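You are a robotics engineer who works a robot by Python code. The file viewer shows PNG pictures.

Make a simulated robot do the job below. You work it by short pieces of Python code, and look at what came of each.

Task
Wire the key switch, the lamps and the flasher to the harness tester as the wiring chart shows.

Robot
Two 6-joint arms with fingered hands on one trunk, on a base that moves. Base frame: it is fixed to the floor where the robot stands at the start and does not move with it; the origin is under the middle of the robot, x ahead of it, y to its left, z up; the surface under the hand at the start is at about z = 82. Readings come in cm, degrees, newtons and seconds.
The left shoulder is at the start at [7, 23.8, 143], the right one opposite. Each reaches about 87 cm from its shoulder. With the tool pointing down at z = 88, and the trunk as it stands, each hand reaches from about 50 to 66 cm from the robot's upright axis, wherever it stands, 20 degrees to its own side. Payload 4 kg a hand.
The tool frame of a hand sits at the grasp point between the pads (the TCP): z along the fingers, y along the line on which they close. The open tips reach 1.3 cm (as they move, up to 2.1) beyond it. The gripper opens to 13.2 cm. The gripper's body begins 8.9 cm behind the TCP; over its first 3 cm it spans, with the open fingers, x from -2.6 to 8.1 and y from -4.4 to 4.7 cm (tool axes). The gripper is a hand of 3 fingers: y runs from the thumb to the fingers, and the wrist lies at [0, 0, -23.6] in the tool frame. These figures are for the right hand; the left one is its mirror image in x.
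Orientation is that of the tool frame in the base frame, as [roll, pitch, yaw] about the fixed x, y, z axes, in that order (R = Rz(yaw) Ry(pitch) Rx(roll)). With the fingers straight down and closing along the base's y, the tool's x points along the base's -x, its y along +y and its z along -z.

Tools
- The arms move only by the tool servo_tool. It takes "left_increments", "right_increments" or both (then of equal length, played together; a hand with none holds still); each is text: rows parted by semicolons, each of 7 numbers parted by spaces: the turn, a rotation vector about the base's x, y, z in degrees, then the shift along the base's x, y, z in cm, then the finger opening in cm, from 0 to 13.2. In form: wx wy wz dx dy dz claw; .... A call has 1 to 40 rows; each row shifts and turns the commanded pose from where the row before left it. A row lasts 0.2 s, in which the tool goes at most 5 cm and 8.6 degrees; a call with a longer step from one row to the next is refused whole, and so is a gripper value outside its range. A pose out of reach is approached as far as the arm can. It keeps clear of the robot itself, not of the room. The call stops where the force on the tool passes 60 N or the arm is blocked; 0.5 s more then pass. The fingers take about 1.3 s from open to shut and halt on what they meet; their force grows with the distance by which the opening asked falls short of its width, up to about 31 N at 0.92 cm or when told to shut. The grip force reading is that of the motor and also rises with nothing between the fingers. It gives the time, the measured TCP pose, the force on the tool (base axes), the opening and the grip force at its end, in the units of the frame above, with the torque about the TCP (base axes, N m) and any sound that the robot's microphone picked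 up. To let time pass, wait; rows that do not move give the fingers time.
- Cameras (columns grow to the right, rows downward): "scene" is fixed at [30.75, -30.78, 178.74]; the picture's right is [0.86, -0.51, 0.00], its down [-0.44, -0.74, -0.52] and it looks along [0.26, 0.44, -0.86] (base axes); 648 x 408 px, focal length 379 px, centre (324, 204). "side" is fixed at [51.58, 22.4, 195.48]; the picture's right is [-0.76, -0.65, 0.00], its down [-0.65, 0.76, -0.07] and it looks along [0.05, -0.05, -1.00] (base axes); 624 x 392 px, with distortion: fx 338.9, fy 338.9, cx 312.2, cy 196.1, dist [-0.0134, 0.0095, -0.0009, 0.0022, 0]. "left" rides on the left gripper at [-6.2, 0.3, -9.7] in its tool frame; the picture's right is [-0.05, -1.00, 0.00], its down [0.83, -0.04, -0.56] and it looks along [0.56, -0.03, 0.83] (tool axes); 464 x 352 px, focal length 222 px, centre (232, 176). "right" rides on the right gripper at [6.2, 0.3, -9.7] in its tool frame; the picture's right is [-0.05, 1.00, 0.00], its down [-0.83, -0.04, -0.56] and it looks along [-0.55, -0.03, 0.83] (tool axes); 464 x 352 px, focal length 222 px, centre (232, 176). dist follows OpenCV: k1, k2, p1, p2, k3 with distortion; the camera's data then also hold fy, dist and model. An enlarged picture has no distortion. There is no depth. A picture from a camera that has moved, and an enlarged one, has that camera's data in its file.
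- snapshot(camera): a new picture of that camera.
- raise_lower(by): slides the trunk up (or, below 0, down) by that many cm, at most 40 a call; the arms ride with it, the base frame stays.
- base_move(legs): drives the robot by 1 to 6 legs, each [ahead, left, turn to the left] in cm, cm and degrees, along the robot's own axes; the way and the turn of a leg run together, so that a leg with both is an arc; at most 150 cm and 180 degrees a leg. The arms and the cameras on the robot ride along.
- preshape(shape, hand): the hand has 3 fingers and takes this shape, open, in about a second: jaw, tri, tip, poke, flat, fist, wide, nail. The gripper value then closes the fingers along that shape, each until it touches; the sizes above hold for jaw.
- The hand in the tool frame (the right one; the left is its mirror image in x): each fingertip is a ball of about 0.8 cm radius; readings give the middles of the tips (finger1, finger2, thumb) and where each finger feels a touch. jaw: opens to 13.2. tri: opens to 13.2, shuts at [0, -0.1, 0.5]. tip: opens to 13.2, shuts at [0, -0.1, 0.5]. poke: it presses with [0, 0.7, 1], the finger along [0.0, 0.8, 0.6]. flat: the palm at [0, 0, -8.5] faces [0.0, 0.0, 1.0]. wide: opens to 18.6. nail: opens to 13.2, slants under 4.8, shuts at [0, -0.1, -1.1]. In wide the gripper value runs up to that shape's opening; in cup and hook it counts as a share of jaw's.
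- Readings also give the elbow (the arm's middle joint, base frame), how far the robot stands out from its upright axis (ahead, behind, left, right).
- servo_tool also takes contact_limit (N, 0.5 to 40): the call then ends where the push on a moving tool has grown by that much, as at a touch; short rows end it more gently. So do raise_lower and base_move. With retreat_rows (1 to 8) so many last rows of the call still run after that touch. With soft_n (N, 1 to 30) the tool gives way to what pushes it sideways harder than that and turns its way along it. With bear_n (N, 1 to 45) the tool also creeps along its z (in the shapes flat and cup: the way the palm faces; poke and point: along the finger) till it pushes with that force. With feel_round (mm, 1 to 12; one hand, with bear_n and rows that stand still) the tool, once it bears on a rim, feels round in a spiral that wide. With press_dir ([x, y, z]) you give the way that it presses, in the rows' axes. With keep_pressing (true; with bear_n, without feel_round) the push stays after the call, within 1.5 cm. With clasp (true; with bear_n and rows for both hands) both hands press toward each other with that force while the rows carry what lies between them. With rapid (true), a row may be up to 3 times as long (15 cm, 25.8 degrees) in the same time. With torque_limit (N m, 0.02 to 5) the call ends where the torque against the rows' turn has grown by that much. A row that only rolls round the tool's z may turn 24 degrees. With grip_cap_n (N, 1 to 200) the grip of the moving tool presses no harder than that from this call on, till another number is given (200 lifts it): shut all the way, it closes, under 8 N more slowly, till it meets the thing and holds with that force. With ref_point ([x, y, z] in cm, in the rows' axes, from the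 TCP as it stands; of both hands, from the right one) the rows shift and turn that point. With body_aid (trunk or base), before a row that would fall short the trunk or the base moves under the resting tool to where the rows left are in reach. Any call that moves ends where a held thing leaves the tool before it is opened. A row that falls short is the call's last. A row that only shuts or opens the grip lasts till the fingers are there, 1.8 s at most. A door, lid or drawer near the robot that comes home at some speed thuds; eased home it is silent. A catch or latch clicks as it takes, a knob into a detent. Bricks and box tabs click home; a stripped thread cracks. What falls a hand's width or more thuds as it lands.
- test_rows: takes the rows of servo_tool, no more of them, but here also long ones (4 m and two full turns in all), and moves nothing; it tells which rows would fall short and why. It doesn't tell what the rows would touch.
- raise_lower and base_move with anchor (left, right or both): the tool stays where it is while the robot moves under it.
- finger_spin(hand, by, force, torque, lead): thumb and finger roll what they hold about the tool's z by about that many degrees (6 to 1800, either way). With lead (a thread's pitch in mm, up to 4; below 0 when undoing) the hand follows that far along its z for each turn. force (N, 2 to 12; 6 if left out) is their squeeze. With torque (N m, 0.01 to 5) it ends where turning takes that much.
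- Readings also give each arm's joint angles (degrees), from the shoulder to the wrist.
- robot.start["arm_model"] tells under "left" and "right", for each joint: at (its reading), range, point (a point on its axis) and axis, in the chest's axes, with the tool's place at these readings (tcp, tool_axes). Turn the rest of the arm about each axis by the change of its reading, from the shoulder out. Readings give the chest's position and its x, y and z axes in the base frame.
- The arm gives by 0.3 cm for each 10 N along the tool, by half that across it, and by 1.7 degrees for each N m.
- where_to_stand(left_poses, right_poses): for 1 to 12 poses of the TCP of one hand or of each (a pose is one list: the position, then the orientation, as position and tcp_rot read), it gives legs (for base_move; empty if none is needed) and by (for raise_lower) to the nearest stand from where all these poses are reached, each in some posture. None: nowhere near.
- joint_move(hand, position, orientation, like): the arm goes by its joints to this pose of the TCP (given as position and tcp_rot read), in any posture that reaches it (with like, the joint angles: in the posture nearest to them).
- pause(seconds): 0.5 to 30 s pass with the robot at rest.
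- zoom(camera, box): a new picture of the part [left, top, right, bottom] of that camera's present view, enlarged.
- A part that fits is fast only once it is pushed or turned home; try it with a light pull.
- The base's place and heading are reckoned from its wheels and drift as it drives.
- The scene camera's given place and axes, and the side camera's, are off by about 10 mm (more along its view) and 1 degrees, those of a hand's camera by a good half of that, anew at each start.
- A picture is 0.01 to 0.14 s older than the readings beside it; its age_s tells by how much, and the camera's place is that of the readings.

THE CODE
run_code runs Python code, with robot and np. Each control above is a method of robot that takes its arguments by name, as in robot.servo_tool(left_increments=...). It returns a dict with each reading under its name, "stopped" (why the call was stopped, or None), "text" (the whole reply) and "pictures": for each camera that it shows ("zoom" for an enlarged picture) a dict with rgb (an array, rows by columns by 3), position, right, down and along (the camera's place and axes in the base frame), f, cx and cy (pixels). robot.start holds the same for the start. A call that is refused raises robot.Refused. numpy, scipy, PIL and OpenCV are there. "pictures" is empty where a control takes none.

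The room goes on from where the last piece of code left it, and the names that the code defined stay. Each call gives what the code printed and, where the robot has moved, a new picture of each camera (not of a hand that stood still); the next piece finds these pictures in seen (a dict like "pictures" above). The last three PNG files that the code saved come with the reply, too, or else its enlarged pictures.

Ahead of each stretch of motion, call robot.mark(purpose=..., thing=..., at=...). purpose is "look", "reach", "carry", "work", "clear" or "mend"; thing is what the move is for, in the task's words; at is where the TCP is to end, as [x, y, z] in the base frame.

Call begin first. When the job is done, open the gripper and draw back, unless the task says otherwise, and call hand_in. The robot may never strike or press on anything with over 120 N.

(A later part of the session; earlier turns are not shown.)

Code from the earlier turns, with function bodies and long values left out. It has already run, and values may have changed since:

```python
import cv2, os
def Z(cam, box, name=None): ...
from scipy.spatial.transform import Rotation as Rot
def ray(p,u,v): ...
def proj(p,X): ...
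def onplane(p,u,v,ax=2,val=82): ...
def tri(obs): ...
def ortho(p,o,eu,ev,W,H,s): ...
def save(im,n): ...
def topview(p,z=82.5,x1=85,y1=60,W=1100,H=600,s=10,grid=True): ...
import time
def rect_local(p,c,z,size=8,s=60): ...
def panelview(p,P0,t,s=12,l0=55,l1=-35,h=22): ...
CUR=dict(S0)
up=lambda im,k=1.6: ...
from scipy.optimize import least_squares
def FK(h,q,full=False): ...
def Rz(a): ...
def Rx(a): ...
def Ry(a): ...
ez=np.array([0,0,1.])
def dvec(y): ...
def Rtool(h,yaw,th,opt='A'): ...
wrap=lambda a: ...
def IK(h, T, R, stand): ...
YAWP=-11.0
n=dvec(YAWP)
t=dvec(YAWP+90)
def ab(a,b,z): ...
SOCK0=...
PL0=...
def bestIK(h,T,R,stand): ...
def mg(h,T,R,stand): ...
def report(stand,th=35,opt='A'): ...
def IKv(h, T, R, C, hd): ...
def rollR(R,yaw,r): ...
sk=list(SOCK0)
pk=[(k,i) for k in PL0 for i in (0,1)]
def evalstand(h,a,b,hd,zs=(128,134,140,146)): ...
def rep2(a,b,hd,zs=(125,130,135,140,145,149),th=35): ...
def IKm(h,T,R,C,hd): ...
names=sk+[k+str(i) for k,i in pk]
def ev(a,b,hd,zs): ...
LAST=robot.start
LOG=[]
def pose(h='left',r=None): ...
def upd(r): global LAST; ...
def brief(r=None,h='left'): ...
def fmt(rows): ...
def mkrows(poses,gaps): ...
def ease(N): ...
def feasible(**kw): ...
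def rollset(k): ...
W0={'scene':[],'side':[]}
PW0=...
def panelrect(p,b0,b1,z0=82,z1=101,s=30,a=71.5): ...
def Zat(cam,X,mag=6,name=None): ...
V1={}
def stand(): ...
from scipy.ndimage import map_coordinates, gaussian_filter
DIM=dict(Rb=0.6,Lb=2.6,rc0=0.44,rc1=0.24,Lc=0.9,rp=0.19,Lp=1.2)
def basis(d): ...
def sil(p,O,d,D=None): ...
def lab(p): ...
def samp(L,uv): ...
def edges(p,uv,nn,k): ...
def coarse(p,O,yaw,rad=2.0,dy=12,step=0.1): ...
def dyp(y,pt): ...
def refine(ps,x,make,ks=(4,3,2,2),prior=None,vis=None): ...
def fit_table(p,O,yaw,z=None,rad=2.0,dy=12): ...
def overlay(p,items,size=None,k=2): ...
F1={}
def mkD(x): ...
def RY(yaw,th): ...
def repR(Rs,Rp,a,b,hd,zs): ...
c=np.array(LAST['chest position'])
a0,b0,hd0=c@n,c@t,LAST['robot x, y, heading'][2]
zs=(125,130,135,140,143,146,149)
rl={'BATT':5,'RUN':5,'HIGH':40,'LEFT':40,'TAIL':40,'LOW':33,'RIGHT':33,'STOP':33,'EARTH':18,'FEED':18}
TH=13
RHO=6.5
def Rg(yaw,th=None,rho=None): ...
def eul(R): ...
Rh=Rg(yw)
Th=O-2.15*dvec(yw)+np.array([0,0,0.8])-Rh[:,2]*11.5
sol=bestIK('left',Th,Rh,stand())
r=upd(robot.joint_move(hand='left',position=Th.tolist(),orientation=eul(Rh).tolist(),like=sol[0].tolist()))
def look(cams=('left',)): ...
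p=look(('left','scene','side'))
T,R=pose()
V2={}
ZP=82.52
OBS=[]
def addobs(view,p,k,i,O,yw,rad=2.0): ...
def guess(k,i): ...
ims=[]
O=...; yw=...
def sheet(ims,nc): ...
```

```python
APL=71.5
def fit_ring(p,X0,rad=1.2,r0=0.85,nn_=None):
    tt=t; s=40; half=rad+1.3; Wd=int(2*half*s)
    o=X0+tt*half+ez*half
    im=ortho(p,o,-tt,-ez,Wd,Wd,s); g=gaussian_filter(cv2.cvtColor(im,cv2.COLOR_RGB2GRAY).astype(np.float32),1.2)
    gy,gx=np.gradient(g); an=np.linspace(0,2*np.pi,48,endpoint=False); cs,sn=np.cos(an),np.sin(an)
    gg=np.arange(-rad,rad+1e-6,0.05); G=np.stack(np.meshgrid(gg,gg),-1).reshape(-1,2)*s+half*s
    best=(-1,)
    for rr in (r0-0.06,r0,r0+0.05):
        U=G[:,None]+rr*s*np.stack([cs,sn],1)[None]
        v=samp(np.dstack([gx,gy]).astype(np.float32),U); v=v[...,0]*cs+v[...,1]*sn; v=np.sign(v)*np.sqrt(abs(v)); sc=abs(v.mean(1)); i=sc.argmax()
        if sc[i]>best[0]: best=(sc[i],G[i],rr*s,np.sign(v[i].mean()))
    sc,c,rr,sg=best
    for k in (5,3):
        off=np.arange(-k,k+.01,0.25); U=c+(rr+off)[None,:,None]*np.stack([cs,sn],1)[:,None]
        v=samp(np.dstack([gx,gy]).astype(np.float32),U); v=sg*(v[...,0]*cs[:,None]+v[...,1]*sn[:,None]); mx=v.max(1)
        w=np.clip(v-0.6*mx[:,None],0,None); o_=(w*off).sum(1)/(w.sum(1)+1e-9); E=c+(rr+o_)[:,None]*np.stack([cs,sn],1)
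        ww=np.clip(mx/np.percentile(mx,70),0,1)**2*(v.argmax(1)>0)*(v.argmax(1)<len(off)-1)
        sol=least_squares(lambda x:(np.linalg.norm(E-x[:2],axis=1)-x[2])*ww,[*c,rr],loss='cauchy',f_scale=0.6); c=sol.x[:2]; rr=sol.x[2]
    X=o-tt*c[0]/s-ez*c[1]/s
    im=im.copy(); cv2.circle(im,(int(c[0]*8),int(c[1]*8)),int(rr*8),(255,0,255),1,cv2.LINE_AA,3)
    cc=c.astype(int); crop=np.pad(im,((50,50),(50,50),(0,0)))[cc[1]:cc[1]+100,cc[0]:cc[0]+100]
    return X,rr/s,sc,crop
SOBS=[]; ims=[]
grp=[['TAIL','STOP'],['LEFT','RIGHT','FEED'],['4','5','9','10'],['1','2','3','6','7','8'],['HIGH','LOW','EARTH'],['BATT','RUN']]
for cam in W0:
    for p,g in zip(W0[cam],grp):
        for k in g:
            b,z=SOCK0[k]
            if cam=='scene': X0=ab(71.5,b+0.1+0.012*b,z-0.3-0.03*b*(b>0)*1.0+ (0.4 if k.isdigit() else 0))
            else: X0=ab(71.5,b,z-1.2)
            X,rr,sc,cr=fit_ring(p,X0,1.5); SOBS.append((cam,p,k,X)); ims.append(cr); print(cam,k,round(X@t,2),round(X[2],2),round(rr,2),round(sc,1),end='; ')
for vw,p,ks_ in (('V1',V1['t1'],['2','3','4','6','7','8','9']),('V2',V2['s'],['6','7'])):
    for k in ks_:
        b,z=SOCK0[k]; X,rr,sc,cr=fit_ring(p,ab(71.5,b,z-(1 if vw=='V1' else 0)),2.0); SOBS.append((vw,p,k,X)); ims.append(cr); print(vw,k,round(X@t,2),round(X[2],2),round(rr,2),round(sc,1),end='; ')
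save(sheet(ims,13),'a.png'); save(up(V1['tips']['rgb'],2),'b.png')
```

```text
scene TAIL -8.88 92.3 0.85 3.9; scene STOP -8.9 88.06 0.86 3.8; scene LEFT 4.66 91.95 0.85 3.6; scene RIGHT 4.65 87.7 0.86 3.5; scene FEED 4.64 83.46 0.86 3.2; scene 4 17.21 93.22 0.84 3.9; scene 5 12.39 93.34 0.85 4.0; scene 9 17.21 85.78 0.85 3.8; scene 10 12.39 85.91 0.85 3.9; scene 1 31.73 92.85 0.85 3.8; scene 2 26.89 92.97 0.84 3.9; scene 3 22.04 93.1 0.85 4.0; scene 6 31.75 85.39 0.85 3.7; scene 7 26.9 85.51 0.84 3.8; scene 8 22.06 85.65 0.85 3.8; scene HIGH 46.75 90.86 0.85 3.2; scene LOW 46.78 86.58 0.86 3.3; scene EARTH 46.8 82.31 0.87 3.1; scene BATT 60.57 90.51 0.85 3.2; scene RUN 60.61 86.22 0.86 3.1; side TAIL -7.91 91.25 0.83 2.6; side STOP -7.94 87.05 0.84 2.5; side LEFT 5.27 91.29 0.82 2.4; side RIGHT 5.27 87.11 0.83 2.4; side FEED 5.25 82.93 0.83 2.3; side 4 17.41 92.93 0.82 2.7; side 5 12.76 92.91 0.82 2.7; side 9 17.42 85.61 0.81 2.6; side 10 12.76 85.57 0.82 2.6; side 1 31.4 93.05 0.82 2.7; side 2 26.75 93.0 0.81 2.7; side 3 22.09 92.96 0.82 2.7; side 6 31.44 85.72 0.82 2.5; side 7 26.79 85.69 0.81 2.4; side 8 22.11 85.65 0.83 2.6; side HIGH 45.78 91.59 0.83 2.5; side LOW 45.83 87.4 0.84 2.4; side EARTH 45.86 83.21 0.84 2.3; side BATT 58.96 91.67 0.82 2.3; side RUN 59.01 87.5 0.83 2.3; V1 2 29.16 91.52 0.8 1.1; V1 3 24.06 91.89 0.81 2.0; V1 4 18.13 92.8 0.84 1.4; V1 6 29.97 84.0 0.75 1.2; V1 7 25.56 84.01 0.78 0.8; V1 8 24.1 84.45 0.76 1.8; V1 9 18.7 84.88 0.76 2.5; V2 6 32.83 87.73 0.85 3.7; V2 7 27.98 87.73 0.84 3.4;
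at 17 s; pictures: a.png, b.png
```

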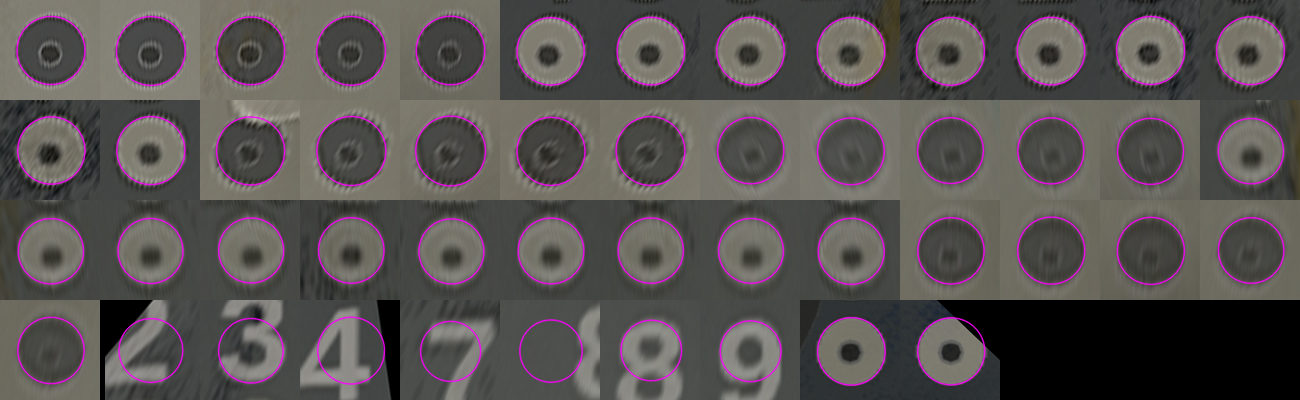

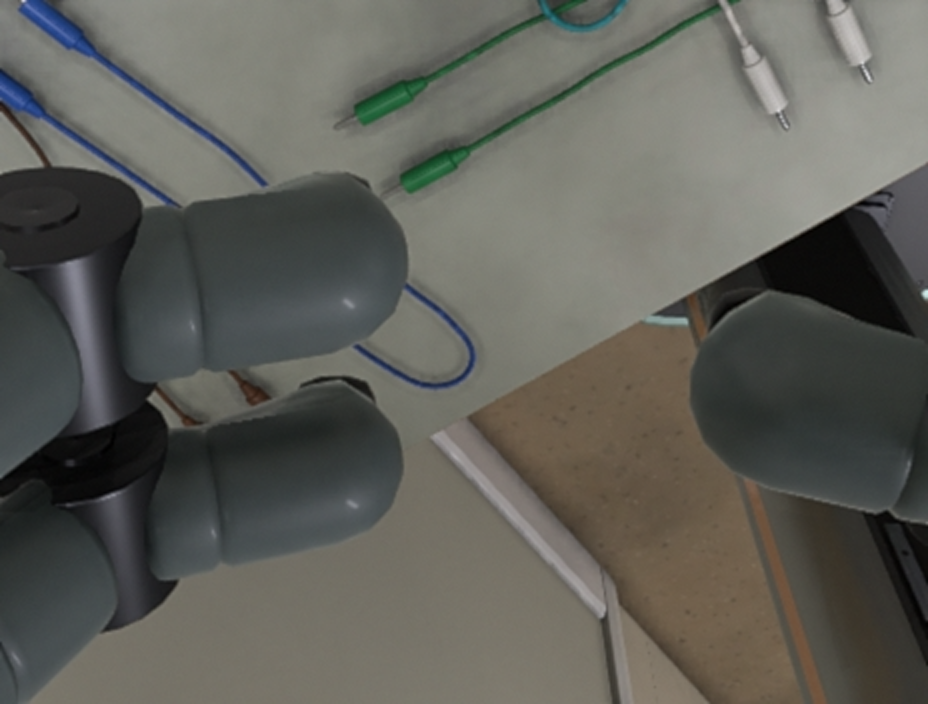

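```python
SOBS=[o for o in SOBS if o[0]!='V1']
OBS=[o for o in OBS if not(o[0]=='V2' and o[2][0]=='orange')]
def corr(p,c,pn=None):
    """c: rotation (deg) and shift (cm) in the camera's own frame; pn: extra world rotation+shift"""
    q=dict(p); M=np.stack([p['right'],p['down'],p['along']],1).astype(float)
    U,_,Vt=np.linalg.svd(M); M=U@Vt
    pos=np.array(p['position'],float)+M@c[3:]; M=M@Rot.from_rotvec(c[:3],degrees=True).as_matrix()
    if pn is not None: M=Rot.from_rotvec(pn[:3],degrees=True).as_matrix()@M; pos=pos+pn[3:]
    q.update(position=pos,right=M[:,0],down=M[:,1],along=M[:,2]); return q
# observations: (view, picture, point key, uv, sigma_cm)
BO=[]
for v,p,kk,O,y in OBS: BO.append((v,p,kk,proj(p,O-1.3*dvec(y)),0.04))
for v,p,k,X in SOBS: BO.append((v,p,k,proj(p,X),0.02))
TIPOBS=[(V1['tips'],np.array(x),np.array(uv)/2-0.25) for x,uv in (([-1.21,2.22,-1.13],(321,262)),([1.23,2.05,-1.11],(327,460)),([0.07,-2.23,-1.22],(783,388)))]
TOUCH=[]; PANELTOUCH=[]
CAL={'left':np.zeros(6),'scene':np.zeros(6),'side':np.zeros(6)}
def sockX(g,k):
    # g: yaw, a, z row 6-10, z row 1-5, b of column 5, column pitch, z middle row, row pitch, b tail, flash, head, key
    nn=dvec(g[0]); tt=dvec(g[0]+90)
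    if k.isdigit(): i=int(k)-1; b=g[4]+(4-i%5)*g[5]; z=g[3] if i<5 else g[2]
    else:
        col,row={'TAIL':(0,1),'STOP':(0,0),'LEFT':(1,1),'RIGHT':(1,0),'FEED':(1,-1),'HIGH':(2,1),'LOW':(2,0),'EARTH':(2,-1),'BATT':(3,1),'RUN':(3,0)}[k]
        b=g[8+col]; z=g[6]+row*g[7]
    return nn*g[1]+tt*b+ez*(z+g[12]*(b-25))
G=np.array([-11,71.5,86.7,94,13,4.75,88.5,4.2,-8,5.5,46,59.5,0.0])
def runBA(verbose=True):
    global G,ZT,PN,PPOS
    views=sorted({o[0] for o in BO}-{'scene','side'}); pks=sorted({o[2] for o in BO if not isinstance(o[2],str)})
    init={}
    for v,p,k,uv,s in BO:
        if k in pks and k not in init: init[k]=onplane(p,*uv,2,82.5)[:2]
    x0=np.r_[CAL['left'],CAL['scene'],CAL['side'],G,82,0,0,np.zeros(6*len(views)),np.concatenate([init[k] for k in pks])]
    i1=34; i2=i1+6*len(views)
    def f(x,det=False):
        cal={'left':x[:6],'scene':x[6:12],'side':x[12:18]}; g=x[18:31]; zt=x[31:34]; pn=dict(zip(views,x[i1:i2].reshape(-1,6))); P=dict(zip(pks,x[i2:].reshape(-1,2)))
        r=[]; cache={}
        for v,p,k,uv,s in BO:
            if id(p) not in cache: cache[id(p)]=corr(p,cal[v]) if v in cal else corr(p,cal['left'],pn[v])
            q=cache[id(p)]
            X=sockX(g,k) if isinstance(k,str) else np.r_[P[k],zt[0]+0.522+zt[1]*(P[k][0]-55)+zt[2]*(P[k][1]-15)]
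            r.append((proj(q,X)-uv)*np.linalg.norm(X-q['position'])/q['f']/s)
        for p,xt,uv in TIPOBS:
            T,R=p['pose']; q=corr(p,cal['left']); X=T+R@xt; r.append((proj(q,X)-uv)*np.linalg.norm(X-q['position'])/q['f']/0.12)
        for X in TOUCH: r.append([(zt[0]+zt[1]*(X[0]-55)+zt[2]*(X[1]-15)-X[2])/0.06])
        for X in PANELTOUCH: r.append([(X@dvec(g[0])-g[1])/0.08])
        if det: return r
        r+=[x[:3]/0.55,x[3:6]/0.55,x[6:9]/1.5,x[9:12]/1.5,x[12:15]/1.5,x[15:18]/1.5,zt[1:]/0.001,[g[12]/0.001],(x[i1:i2].reshape(-1,6)/np.array([.06,.06,.06,.05,.05,.05])).ravel()]
        return np.concatenate(r)
    s=least_squares(f,x0,loss='soft_l1',x_scale='jac',max_nfev=40); x=s.x
    CAL.update(left=x[:6],scene=x[6:12],side=x[12:18]); G=x[18:31]; ZT=x[31:34]; PN=dict(zip(views,x[i1:i2].reshape(-1,6))); PPOS=dict(zip(pks,x[i2:].reshape(-1,2)))
    sd=np.sqrt(np.diag(np.linalg.pinv(s.jac.T@s.jac)))
    if verbose:
        print('cost',s.cost,len(s.fun)); print('CAL',CAL); print('sd hand',sd[:6]); print('G',G,'sd',sd[18:31]); print('table',ZT[0],ZT[1:]*100,sd[31]); print('PN',PN)
        R_=f(x,True); print('worst',[(BO[i][0],BO[i][2],R_[i].round(1)) for i in np.argsort([-np.linalg.norm(a) for a in R_[:len(BO)]])[:6]]); print('tips etc',R_[len(BO):])
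t0=time.time(); runBA(); print(time.time()-t0)
```

```text
cost 9.151004337262462 249
CAL {'left': array([ 0.56,  0.06,  0.39, -0.81, -0.09, -0.28]), 'scene': array([ 0.67, -0.01, -0.47,  0.39, -0.01,  2.12]), 'side': array([ 0.54, -0.07, -0.8 ,  0.39,  0.79, -0.95])}
sd hand [0.1  0.24 0.29 0.09 0.08 0.2 ]
G [-10.21  71.5   88.27  95.28  12.     4.61  89.77   4.01  -8.43   4.6   44.64  57.66   0.  ] sd [0.38 0.17 0.16 0.16 0.42 0.01 0.16 0.02 0.44 0.43 0.41 0.41 0.  ]
table 82.32611660965301 [0.01 0.01] 0.16480117696751165
PN {'V1': array([-0.  ,  0.  , -0.02,  0.  ,  0.  , -0.  ]), 'V2': array([-0.01, -0.  ,  0.02, -0.  , -0.  ,  0.  ])}
worst [('side', ('grey', 0), array([ 0.3, -1.4])), ('V2', ('grey', 0), array([0.4, 0.9])), ('side', ('teal', 0), array([-0.1, -0.7])), ('scene', ('teal', 0), array([-0.7,  0. ])), ('side', ('grey', 1), array([-0.1, -0.7])), ('V2', ('grey', 1), array([0.5, 0.3]))]
tips etc [array([-0.62, -0.55]), array([0.66, 0.16]), array([-0.19,  0.38])]
41.84219145774841
at 17 s; pictures: none, as the robot has not moved
```

```python
from scipy.spatial.transform import RotationSpline
def C_(p): 
    q=corr(p,CAL[p['cam']]); return q
for c in CUR: CUR[c]['cam']=c
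def Zat(cam,X,mag=6,name=None):
    p=C_(CUR[cam]); u,v=proj(p,X); H,W=p['rgb'].shape[:2]; w=W/mag/2; h=H/mag/2
    u=min(max(u,w),W-w); v=min(max(v,h),H-h)
    r=robot.zoom(camera=cam,box=[float(u-w),float(v-h),float(u+w),float(v+h)]); q=r['pictures']['zoom']
    q['cam']=cam; q['pose']=pose('left')
    if name: save(q['rgb'],name)
    return q
def ztab(X): return ZT[0]+ZT[1]*(X[0]-55)+ZT[2]*(X[1]-15)
def setpanel():
    global YAWP,n,t,ZP
    YAWP=G[0]; n=dvec(YAWP); t=dvec(YAWP+90); ZP=ZT[0]+0.522
setpanel()
def servo(rows,check=True,**kw):
    s=fmt(rows)
    if check:
        ok,tx=feasible(left_increments=s)
        if not ok: print('NOT RUN:',tx); raise RuntimeError('rows fall short')
    r=upd(robot.servo_tool(left_increments=s,**kw))
    for c,p in r['pictures'].items():
        if c in CAL: p['cam']=c; p['pose']=pose('left'); CUR[c]=p
    LOG.append({k:v for k,v in r.items() if k!='pictures'})
    extra=[l for l in r['text'].split('\n') if any(w in l for w in ('sound','touch','short','stopped','heard','feel','slip','left the'))]
    brief(r); 
    if extra: print('   ',extra)
    return r
def line(T1,R1,gap,v=2.0,w=6.0,start=None,g0=None):
    T0,Ra=start or pose(); rv=Rot.from_matrix(R1@Ra.T).as_rotvec()
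    N=max(1,int(np.ceil(max(np.linalg.norm(T1-T0)/v,np.degrees(np.linalg.norm(rv))/w)*1.25)))
    ss=ease(N) if N>2 else np.linspace(0,1,N+1)
    return mkrows([(T0+(T1-T0)*s,Rot.from_rotvec(rv*s).as_matrix()@Ra) for s in ss],[gap]*N)
ALONG=2.15
def grasp_pose(O,yw,lift=0.0,th=None,rho=None,along=None,side=0.15):
    R=Rg(yw,th,rho); d=dvec(yw); l=np.cross(ez,d)
    thumb=R@np.array([0,-1.35,0.45]); mid=R@np.array([0,0,0.47])
    T=O-(ALONG if along is None else along)*d+side*l-mid; T[2]=ztab(O)+0.85-thumb[2]+lift
    return T,R
O,yw,sc,e=fit_table(C_(V2['green']),np.r_[PPOS['green',0],0]+1.3*dvec(74),74,rad=0.4); print(O,yw,sc,e)
Tg,Rgr=grasp_pose(O,yw); print(Tg)
robot.mark(purpose='reach',thing='green lead plug',at=Tg.tolist())
rows=line(Tg-Rgr[:,2]*2.2,Rgr,2.3,v=1.7)
r=servo(rows); print(r['left_fingertips'])
p=r['pictures']['left']; T,R=pose(); print(R.T@(p['position']-T))
```

```text
[51.63 16.06 82.85] 73.21789228998317 6.5991063 0.49027070608005435
[50.78 13.95 83.76]
t 19.3 stop None | pos [50.41, 13.5, 85.98] rot [173.8, -12.9, 74.2] F [-0.1, 0.2, -0.4] gap 3.22 grip 6.2 q [-21.0, 14.6, 0.0, 100.0, -0.4, -81.1, 36.7] chest 147.9
[[-1.19, 2.12, 0.65], [1.17, 2.28, 0.61], [-0.04, -2.88, 0.46]]
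Traceback (most recent call last):
  File "code29", line 47, in <module>
    p=r['pictures']['left']; T,R=pose(); print(R.T@(p['position']-T))
      ~~~~~~~~~~~~~^^^^^^^^
KeyError: 'left'
at 19 s; pictures: scene, left, side
```

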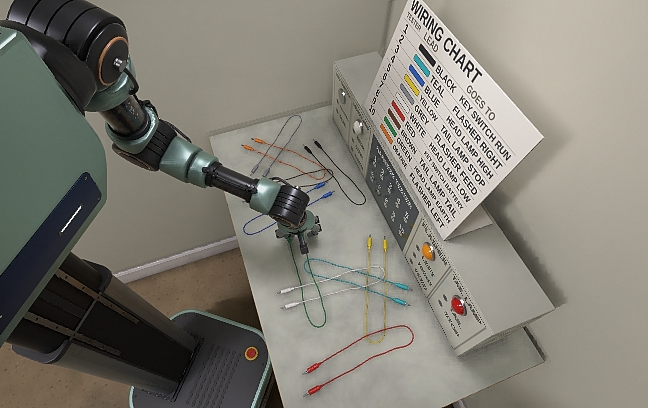

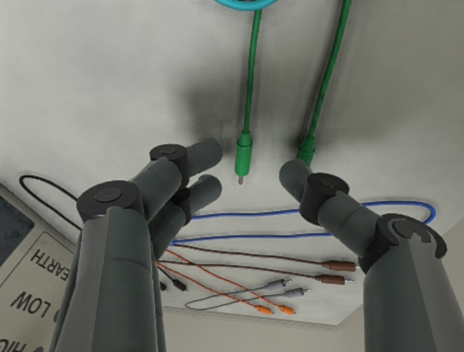

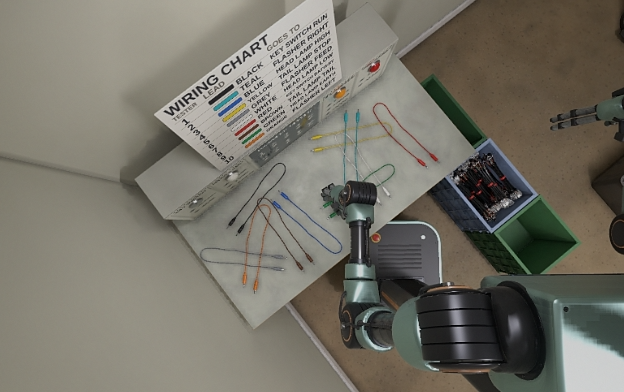

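```python
r=upd(robot.pause(seconds=0.5)); brief(); print(r['left_fingertips'])
p=look(('left','scene','side')); T,R=pose(); print(R.T@(p['position']-T), [(R.T@p[k]).round(4).tolist() for k in('right','down','along')])
q=Zat('left',O-1.0*dvec(yw),3.2); V3=q
O2,y2,sc,e=fit_table(C_(q),O,yw,rad=0.6,dy=6); print(O2,y2,sc,e,O2-O)
im=overlay(C_(q),[(O2,dvec(y2))])
for x in r['left_fingertips']:
    X=T+R@np.array(x); uv=proj(C_(q),X)*2; cv2.circle(im,tuple(uv.astype(int)),int(2*0.8*q['f']/np.linalg.norm(X-C_(q)['position'])),(0,255,255),1)
save(im,'a.png'); save(up(Zat('scene',T+[0,0,5],6)['rgb'],1.5),'b.png'); save(up(Zat('side',T+[0,0,5],6)['rgb'],1.5),'c.png')
```

```text
t 19.9 stop None | pos [50.4, 13.49, 85.98] rot [173.8, -12.9, 74.2] F [0.7, 1.3, 0.1] gap 2.21 grip 0.0 q [-21.0, 14.6, 0.0, 100.0, -0.4, -81.1, 36.7] chest 147.9
[[-1.17, 1.62, 0.42], [1.22, 1.65, 0.52], [0.05, -1.92, 0.24]]
[-6.14  0.4  -9.76] [[-0.0532, -0.9986, 0.0005], [0.8311, -0.0446, -0.5543], [0.5536, -0.0291, 0.8323]]
[51.64 16.16 82.85] 73.10097736742134 6.217475 0.287817762505304 [0.01 0.1  0.  ]
at 20 s; pictures: scene, left, side, a.png, b.png, c.png
```

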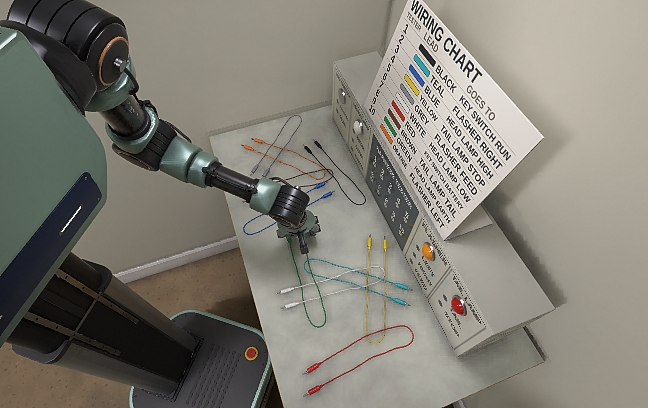

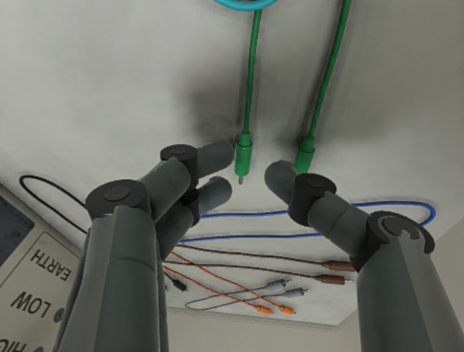

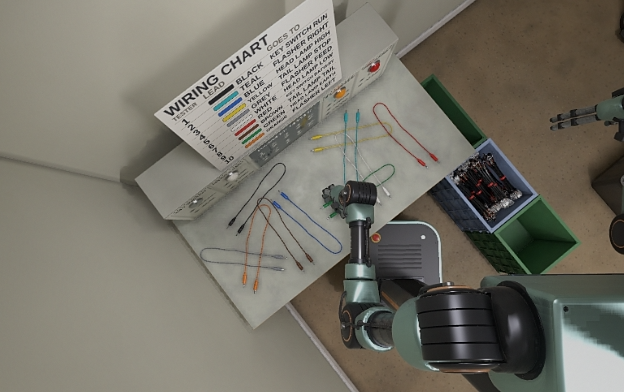

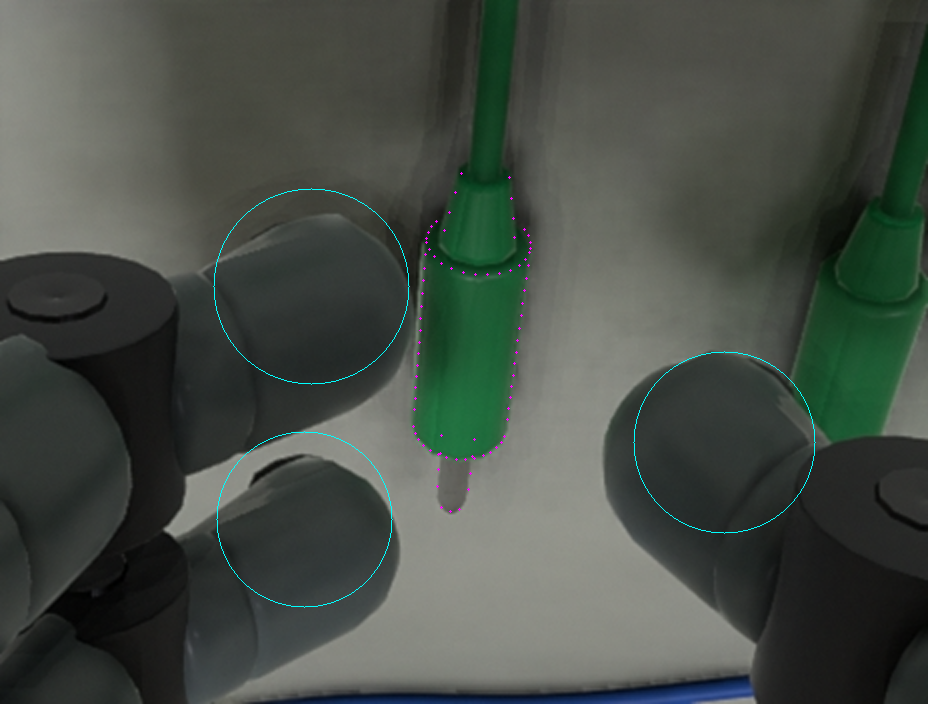

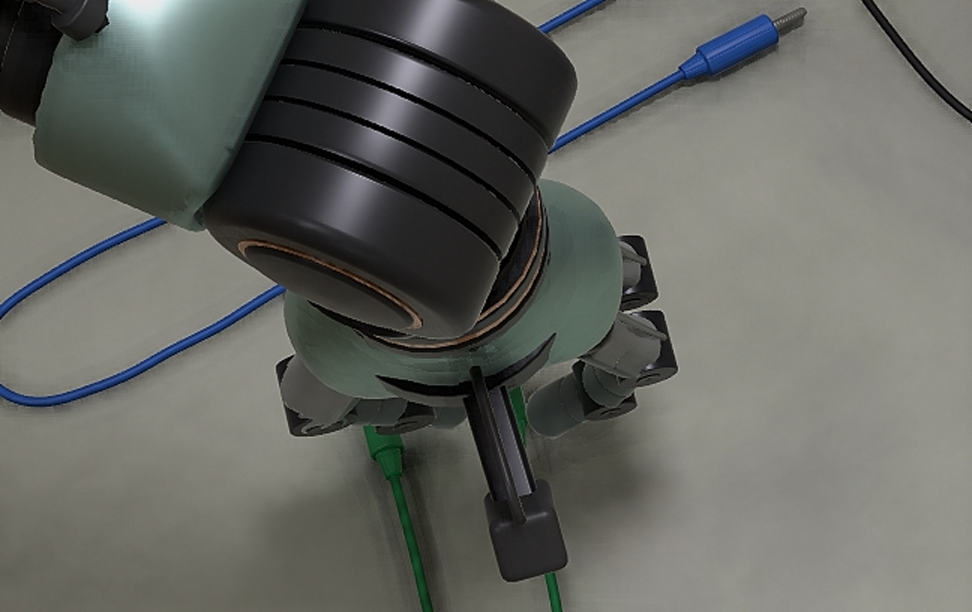

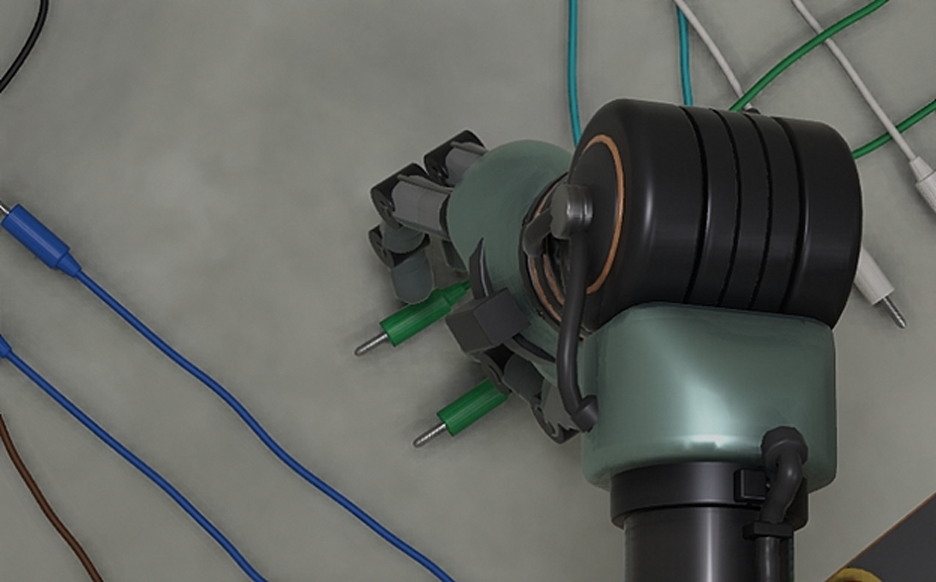

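```python
CAMT=np.array([-6.27,0.36,-9.78]); CAMR=np.array([[-0.05,0.8303,0.555],[-0.9987,-0.0415,-0.028],[0,-0.5558,0.8313]]); U_,_,Vt_=np.linalg.svd(CAMR); CAMR=U_@Vt_
def pose_of(p):
    M=np.stack([p['right'],p['down'],p['along']],1).astype(float); U,_,Vt=np.linalg.svd(M); R=U@Vt@CAMR.T
    return np.array(p['position'],float)-R@CAMT,R
def here(): return pose_of(look())
def grasp_pose(O,yw,lift=0.0,th=None,rho=None,along=None,side=0.08):
    R=Rg(yw,th,rho); d=dvec(yw); l=np.cross(ez,d)
    thumb=R@np.array([0,-1.7,0.33]); mid=R@np.array([0,-0.07,0.4])
    T=O-(ALONG if along is None else along)*d+side*l-mid; T[2]=ztab(O)+0.88-thumb[2]+lift
    return T,R
T0,Ra=here(); print(T0,eul(Ra))
Tg,Rgr=grasp_pose(O2,y2); print(Tg)
ps=[(T0,Ra),(T0+(Tg-T0)*[.6,.6,.2],Rgr),(Tg+[0,0,1.1],Rgr),(Tg+[0,0,.65],Rgr),(Tg+[0,0,.4],Rgr)]+[(Tg+[0,0,z],Rgr) for z in np.arange(0.3,-0.55,-0.1)]
r=servo(mkrows(ps,[2.3]*len(ps)),contact_limit=3.5); print(r['text'])
T1,R1=here(); print(T1,T1-Tg,eul(R1))
q=Zat('left',O-1.0*dvec(yw),3.2); O3,y3,sc,e=fit_table(C_(q),O2,y2,rad=0.5,dy=3); print(O3,y3,sc,e)
save(overlay(C_(q),[(O3,dvec(y3))]),'a.png')
```

```text
[50.46 13.6  85.98] [173.72 -12.78  74.38]
[50.93 14.03 83.72]
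t 22.4 stop stopped in row 9 (left hand): the force on the tool changed by as much as was asked; the commanded pose now lies on the row's line, as far along as the tool got | pos [50.83, 13.86, 83.88] rot [173.2, -13.1, 74.9] F [-0.8, 0.1, -0.1] gap 2.26 grip 0.0 q [-19.8, 14.1, 0.0, 95.0, -1.3, -77.1, 37.1] chest 147.9
    ["stopped in row 9 (left hand): the force on the tool changed by as much as was asked; the commanded pose now lies on the row's line, as far along as the tool got"]
clock: 22.4
left_position: [50.83, 13.86, 83.88]
left_tcp_rot: [173.2, -13.1, 74.9]
left_force: [-0.8, 0.1, -0.1]
left_torque: [0.03, 0.01, 0.02]
left_finger_gap: 2.26
left_gripper_force: 0.0
left_shape: jaw
left_fingertips: [[-1.22, 1.94, 0.5], [1.23, 1.96, 0.47], [0.12, -2.03, 0.39]]
left_joint angles: [-19.8, 14.1, 0.0, 95.0, -1.3, -77.1, 37.1]
left_elbow: [26.67, 31.56, 117.56]
right_position: [13.27, -47.4, 104.14]
right_tcp_rot: [-179.9, -0.2, 131.9]
right_force: [0.3, -0.1, -0.3]
right_torque: [0.0, 0.02, -0.02]
right_finger_gap: 13.2
right_gripper_force: 0.0
right_shape: jaw
right_fingertips: [[1.2, 7.41, 0.48], [-1.26, 7.44, 0.54], [-0.03, -7.49, 0.36]]
right_joint angles: [15.9, 13.8, 0.0, 96.1, 14.3, -111.8, -88.4]
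right_elbow: [-7.09, -24.74, 119.0]
left joints allow a turn about the tool's z of: [210.0, -130.0]
trunk travel left (down, up): [-92.5, 1.5]
robot x, y, heading: [3.88, 9.75, -47.8]
stands out: [52.8, 26.7, 41.5, 39.9]
chest position: [4.03, 9.85, 147.9]
chest axes: [[0.6688, -0.7435, -0.0017], [0.7435, 0.6688, -0.0001], [0.0012, -0.0012, 1.0]]
stopped in row 9 (left hand): the force on the tool changed by as much as was asked; the commanded pose now lies on the row's line, as far along as the tool got
[50.93 13.83 83.81] [-0.   -0.2   0.09] [173.23 -12.94  74.94]
[51.64 15.95 82.85] 73.23531486065112 6.187267 0.39778947648073704
at 22 s; pictures: scene, left, side, a.png
```

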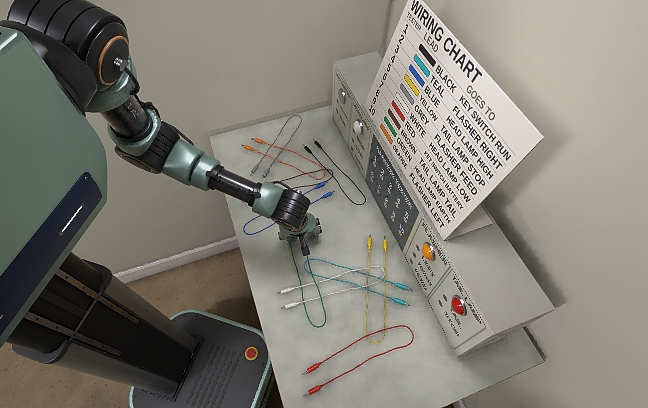

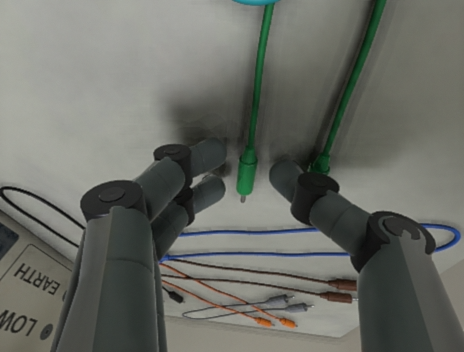

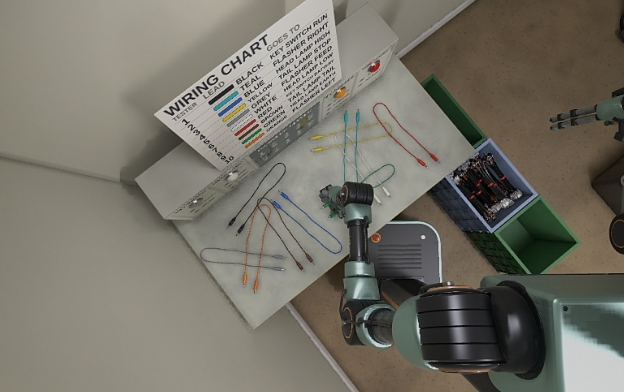

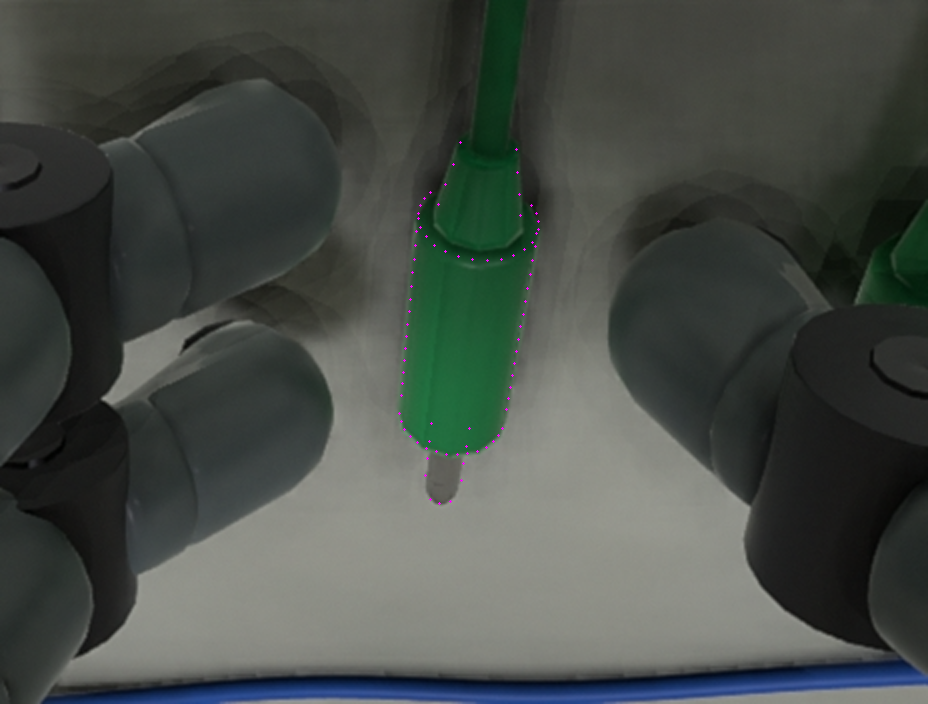

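```python
r=servo([[0,0,0,0,0,-0.08,0],[0,0,0,0,0,0,0],[0,0,0,0,0,0,0]]); print(r['left_fingertips']); print([l for l in r['text'].split('\n') if 'left' in l and ('feel' in l or 'touch' in l or 'torque' in l)])
look(('left','side','scene'))
q=Zat('left',O3-1.0*dvec(y3),3.6); save(up(q['rgb'],2),'a.png'); save(up(Zat('side',O3,6)['rgb'],1.3),'b.png')
```

```text
t 23.9 stop None | pos [50.98, 13.93, 83.92] rot [173.1, -13.1, 74.9] F [0.9, 0.0, 4.4] gap 0.03 grip 5.4 q [-19.7, 14.3, 0.0, 95.0, -1.2, -77.1, 37.1] chest 147.91
    ['left_touch: [[-1.16, 0.2, 0.94], [0.8, 0.41, 1.32], [-0.11, -0.27, 0.85]]']
[[-1.14, 0.56, 0.51], [1.16, 0.59, 0.52], [-0.02, -0.67, 0.3]]
['left_torque: [-0.01, -0.03, -0.01]', 'left_touch: [[-1.16, 0.2, 0.94], [0.8, 0.41, 1.32], [-0.11, -0.27, 0.85]]']
at 24 s; pictures: scene, left, side, a.png, b.png
```

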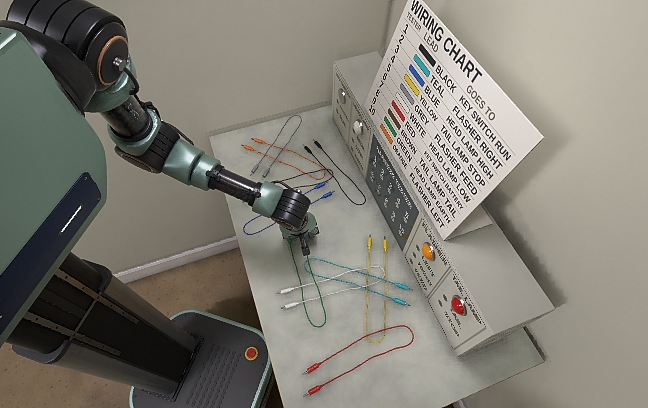

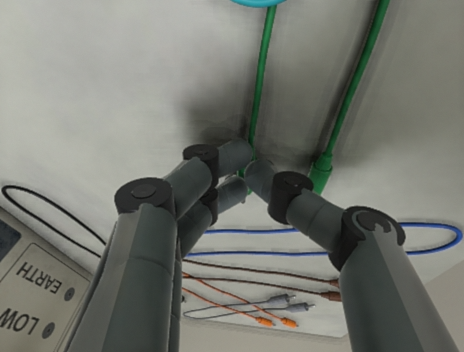

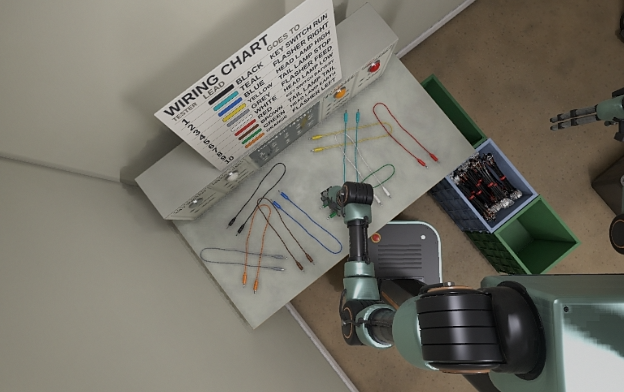

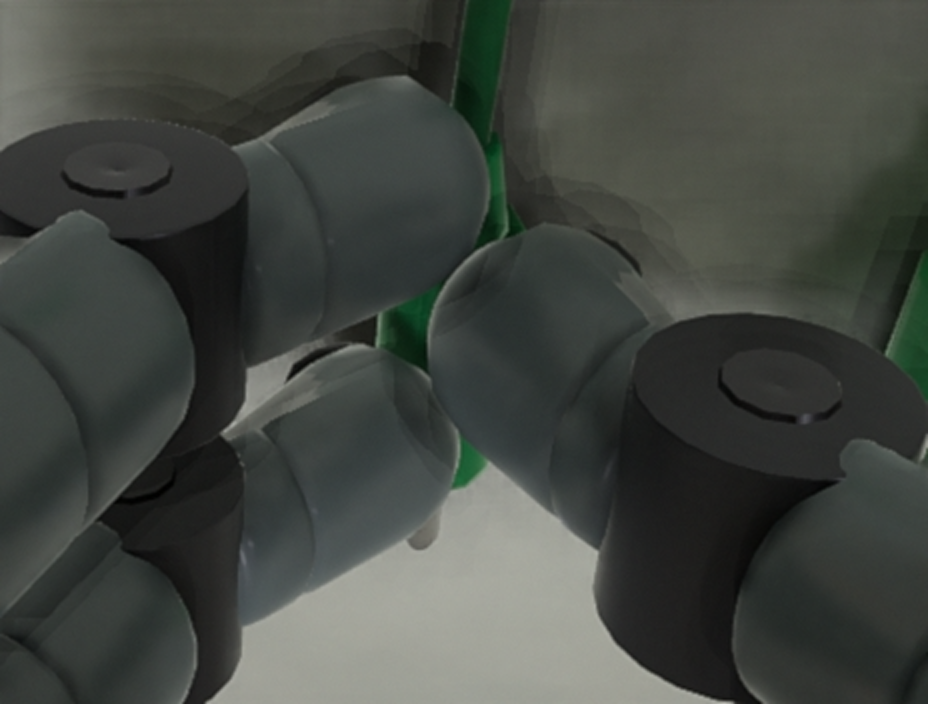

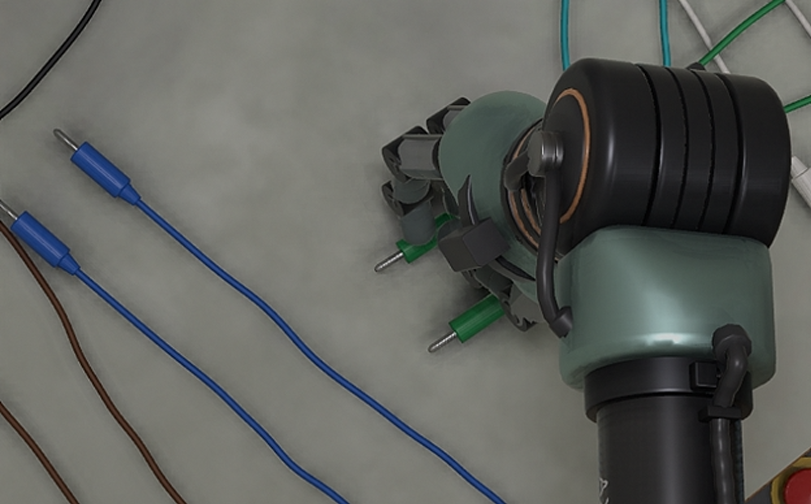

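```python
qs=Zat('side',O3,6); ql=Zat('left',O3-1.0*dvec(y3),3.6)
robot.mark(purpose='carry',thing='green lead plug',at=[51,14,85.5])
r=servo([[0,0,0,0,0,0.3,0],[0,0,0,0,0,0.6,0],[0,0,0,0,0,0.7,0]]); print(r['left_fingertips'], r.get('left_touch'))
look(('left','side','scene'))
q=Zat('left',O3-1.0*dvec(y3)+[0,0,1.6],3.6); save(up(q['rgb'],2),'a.png'); q2=Zat('side',O3,6)
u,v=proj(C_(qs),O3).astype(int); save(up(np.hstack([x['rgb'][v-70:v+70,u-70:u+110] for x in (qs,q2)]),3),'b.png')
```

```text
t 25.7 stop None | pos [50.93, 13.88, 85.33] rot [173.2, -13.0, 74.9] F [0.9, 0.1, 0.0] gap 0.03 grip 10.5 q [-20.8, 15.1, 0.0, 98.5, -0.5, -79.7, 37.4] chest 147.9
[[-1.16, 0.26, 0.38], [1.15, 0.28, 0.38], [0.02, -0.37, 0.16]] None
at 26 s; pictures: scene, left, side, a.png, b.png
```

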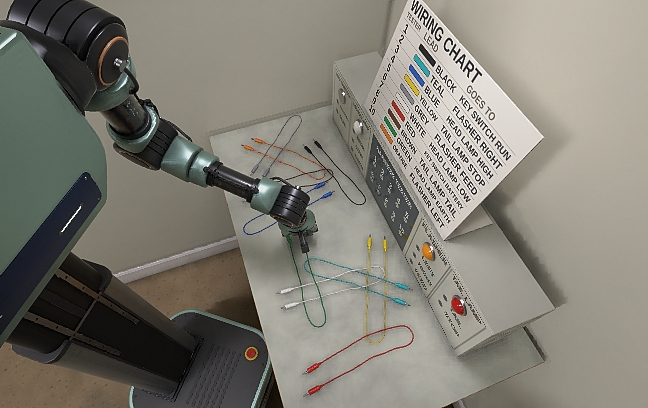

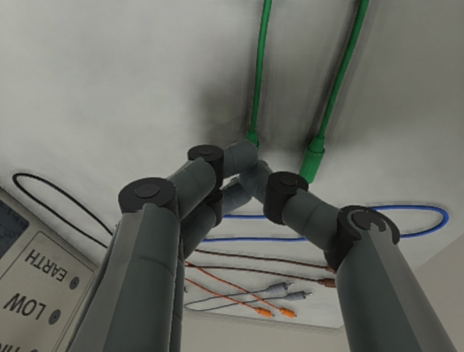

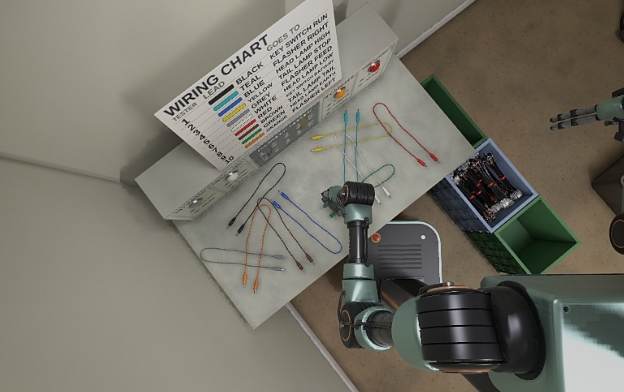

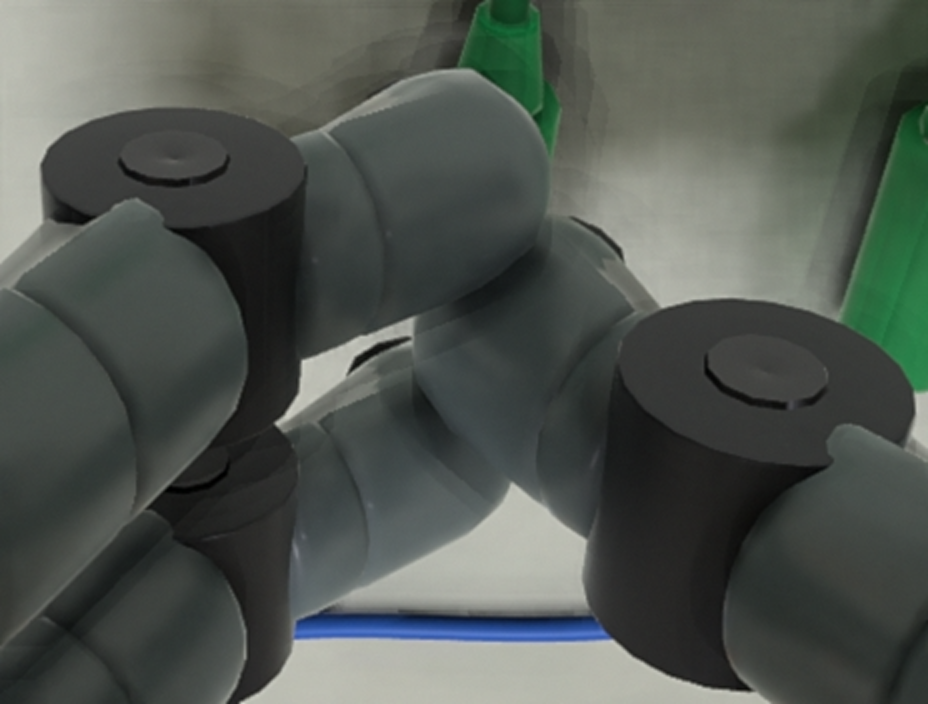

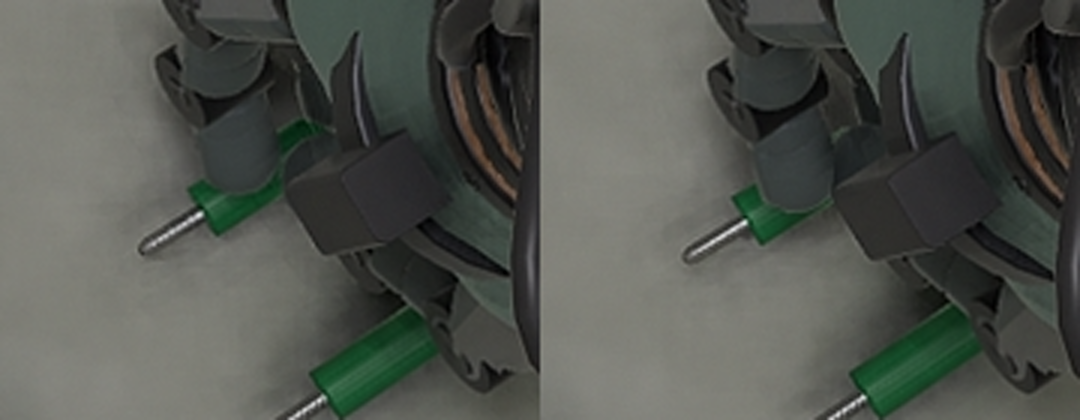

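```python
look(('left','side','scene')); T,R=pose_of(CUR['left'])
def toolcam(p):
    q=C_(p); T,R=pose_of(p); q=dict(q); q['position']=R.T@(q['position']-T)
    for k in ('right','down','along'): q[k]=R.T@q[k]
    return q
pl=Z('left',[60,110,440,300]); pl['cam']='left'; save(up(pl['rgb'],2.4),'a.png')
ps=Zat('scene',T+[0,0,5],6); pd=Zat('side',T+[0,0,5],6)
def axes_im(p,k=1.8):
    im=up(p['rgb'],k); q=C_(p)
    for x,col in ((-2.1,(255,255,0)),(2.1,(0,255,255))):
        for y in range(-8,9,2):
            for z in (0,-2,-4,-6):
                if abs(y)>=2: cv2.circle(im,tuple((proj(q,T+R@np.array([x,y,z]))*k).astype(int)),1,col,-1)
    return im
save(up(ps['rgb'],1.8),'b.png'); save(up(pd['rgb'],1.8),'c.png')
tc=toolcam(pl); print(tc['position'],tc['f'],tc['cx'],tc['cy'])
```

```text
[-6.45  1.18 -9.96] 271.1 210.0 140.6
at 26 s; pictures: a.png, b.png, c.png
```

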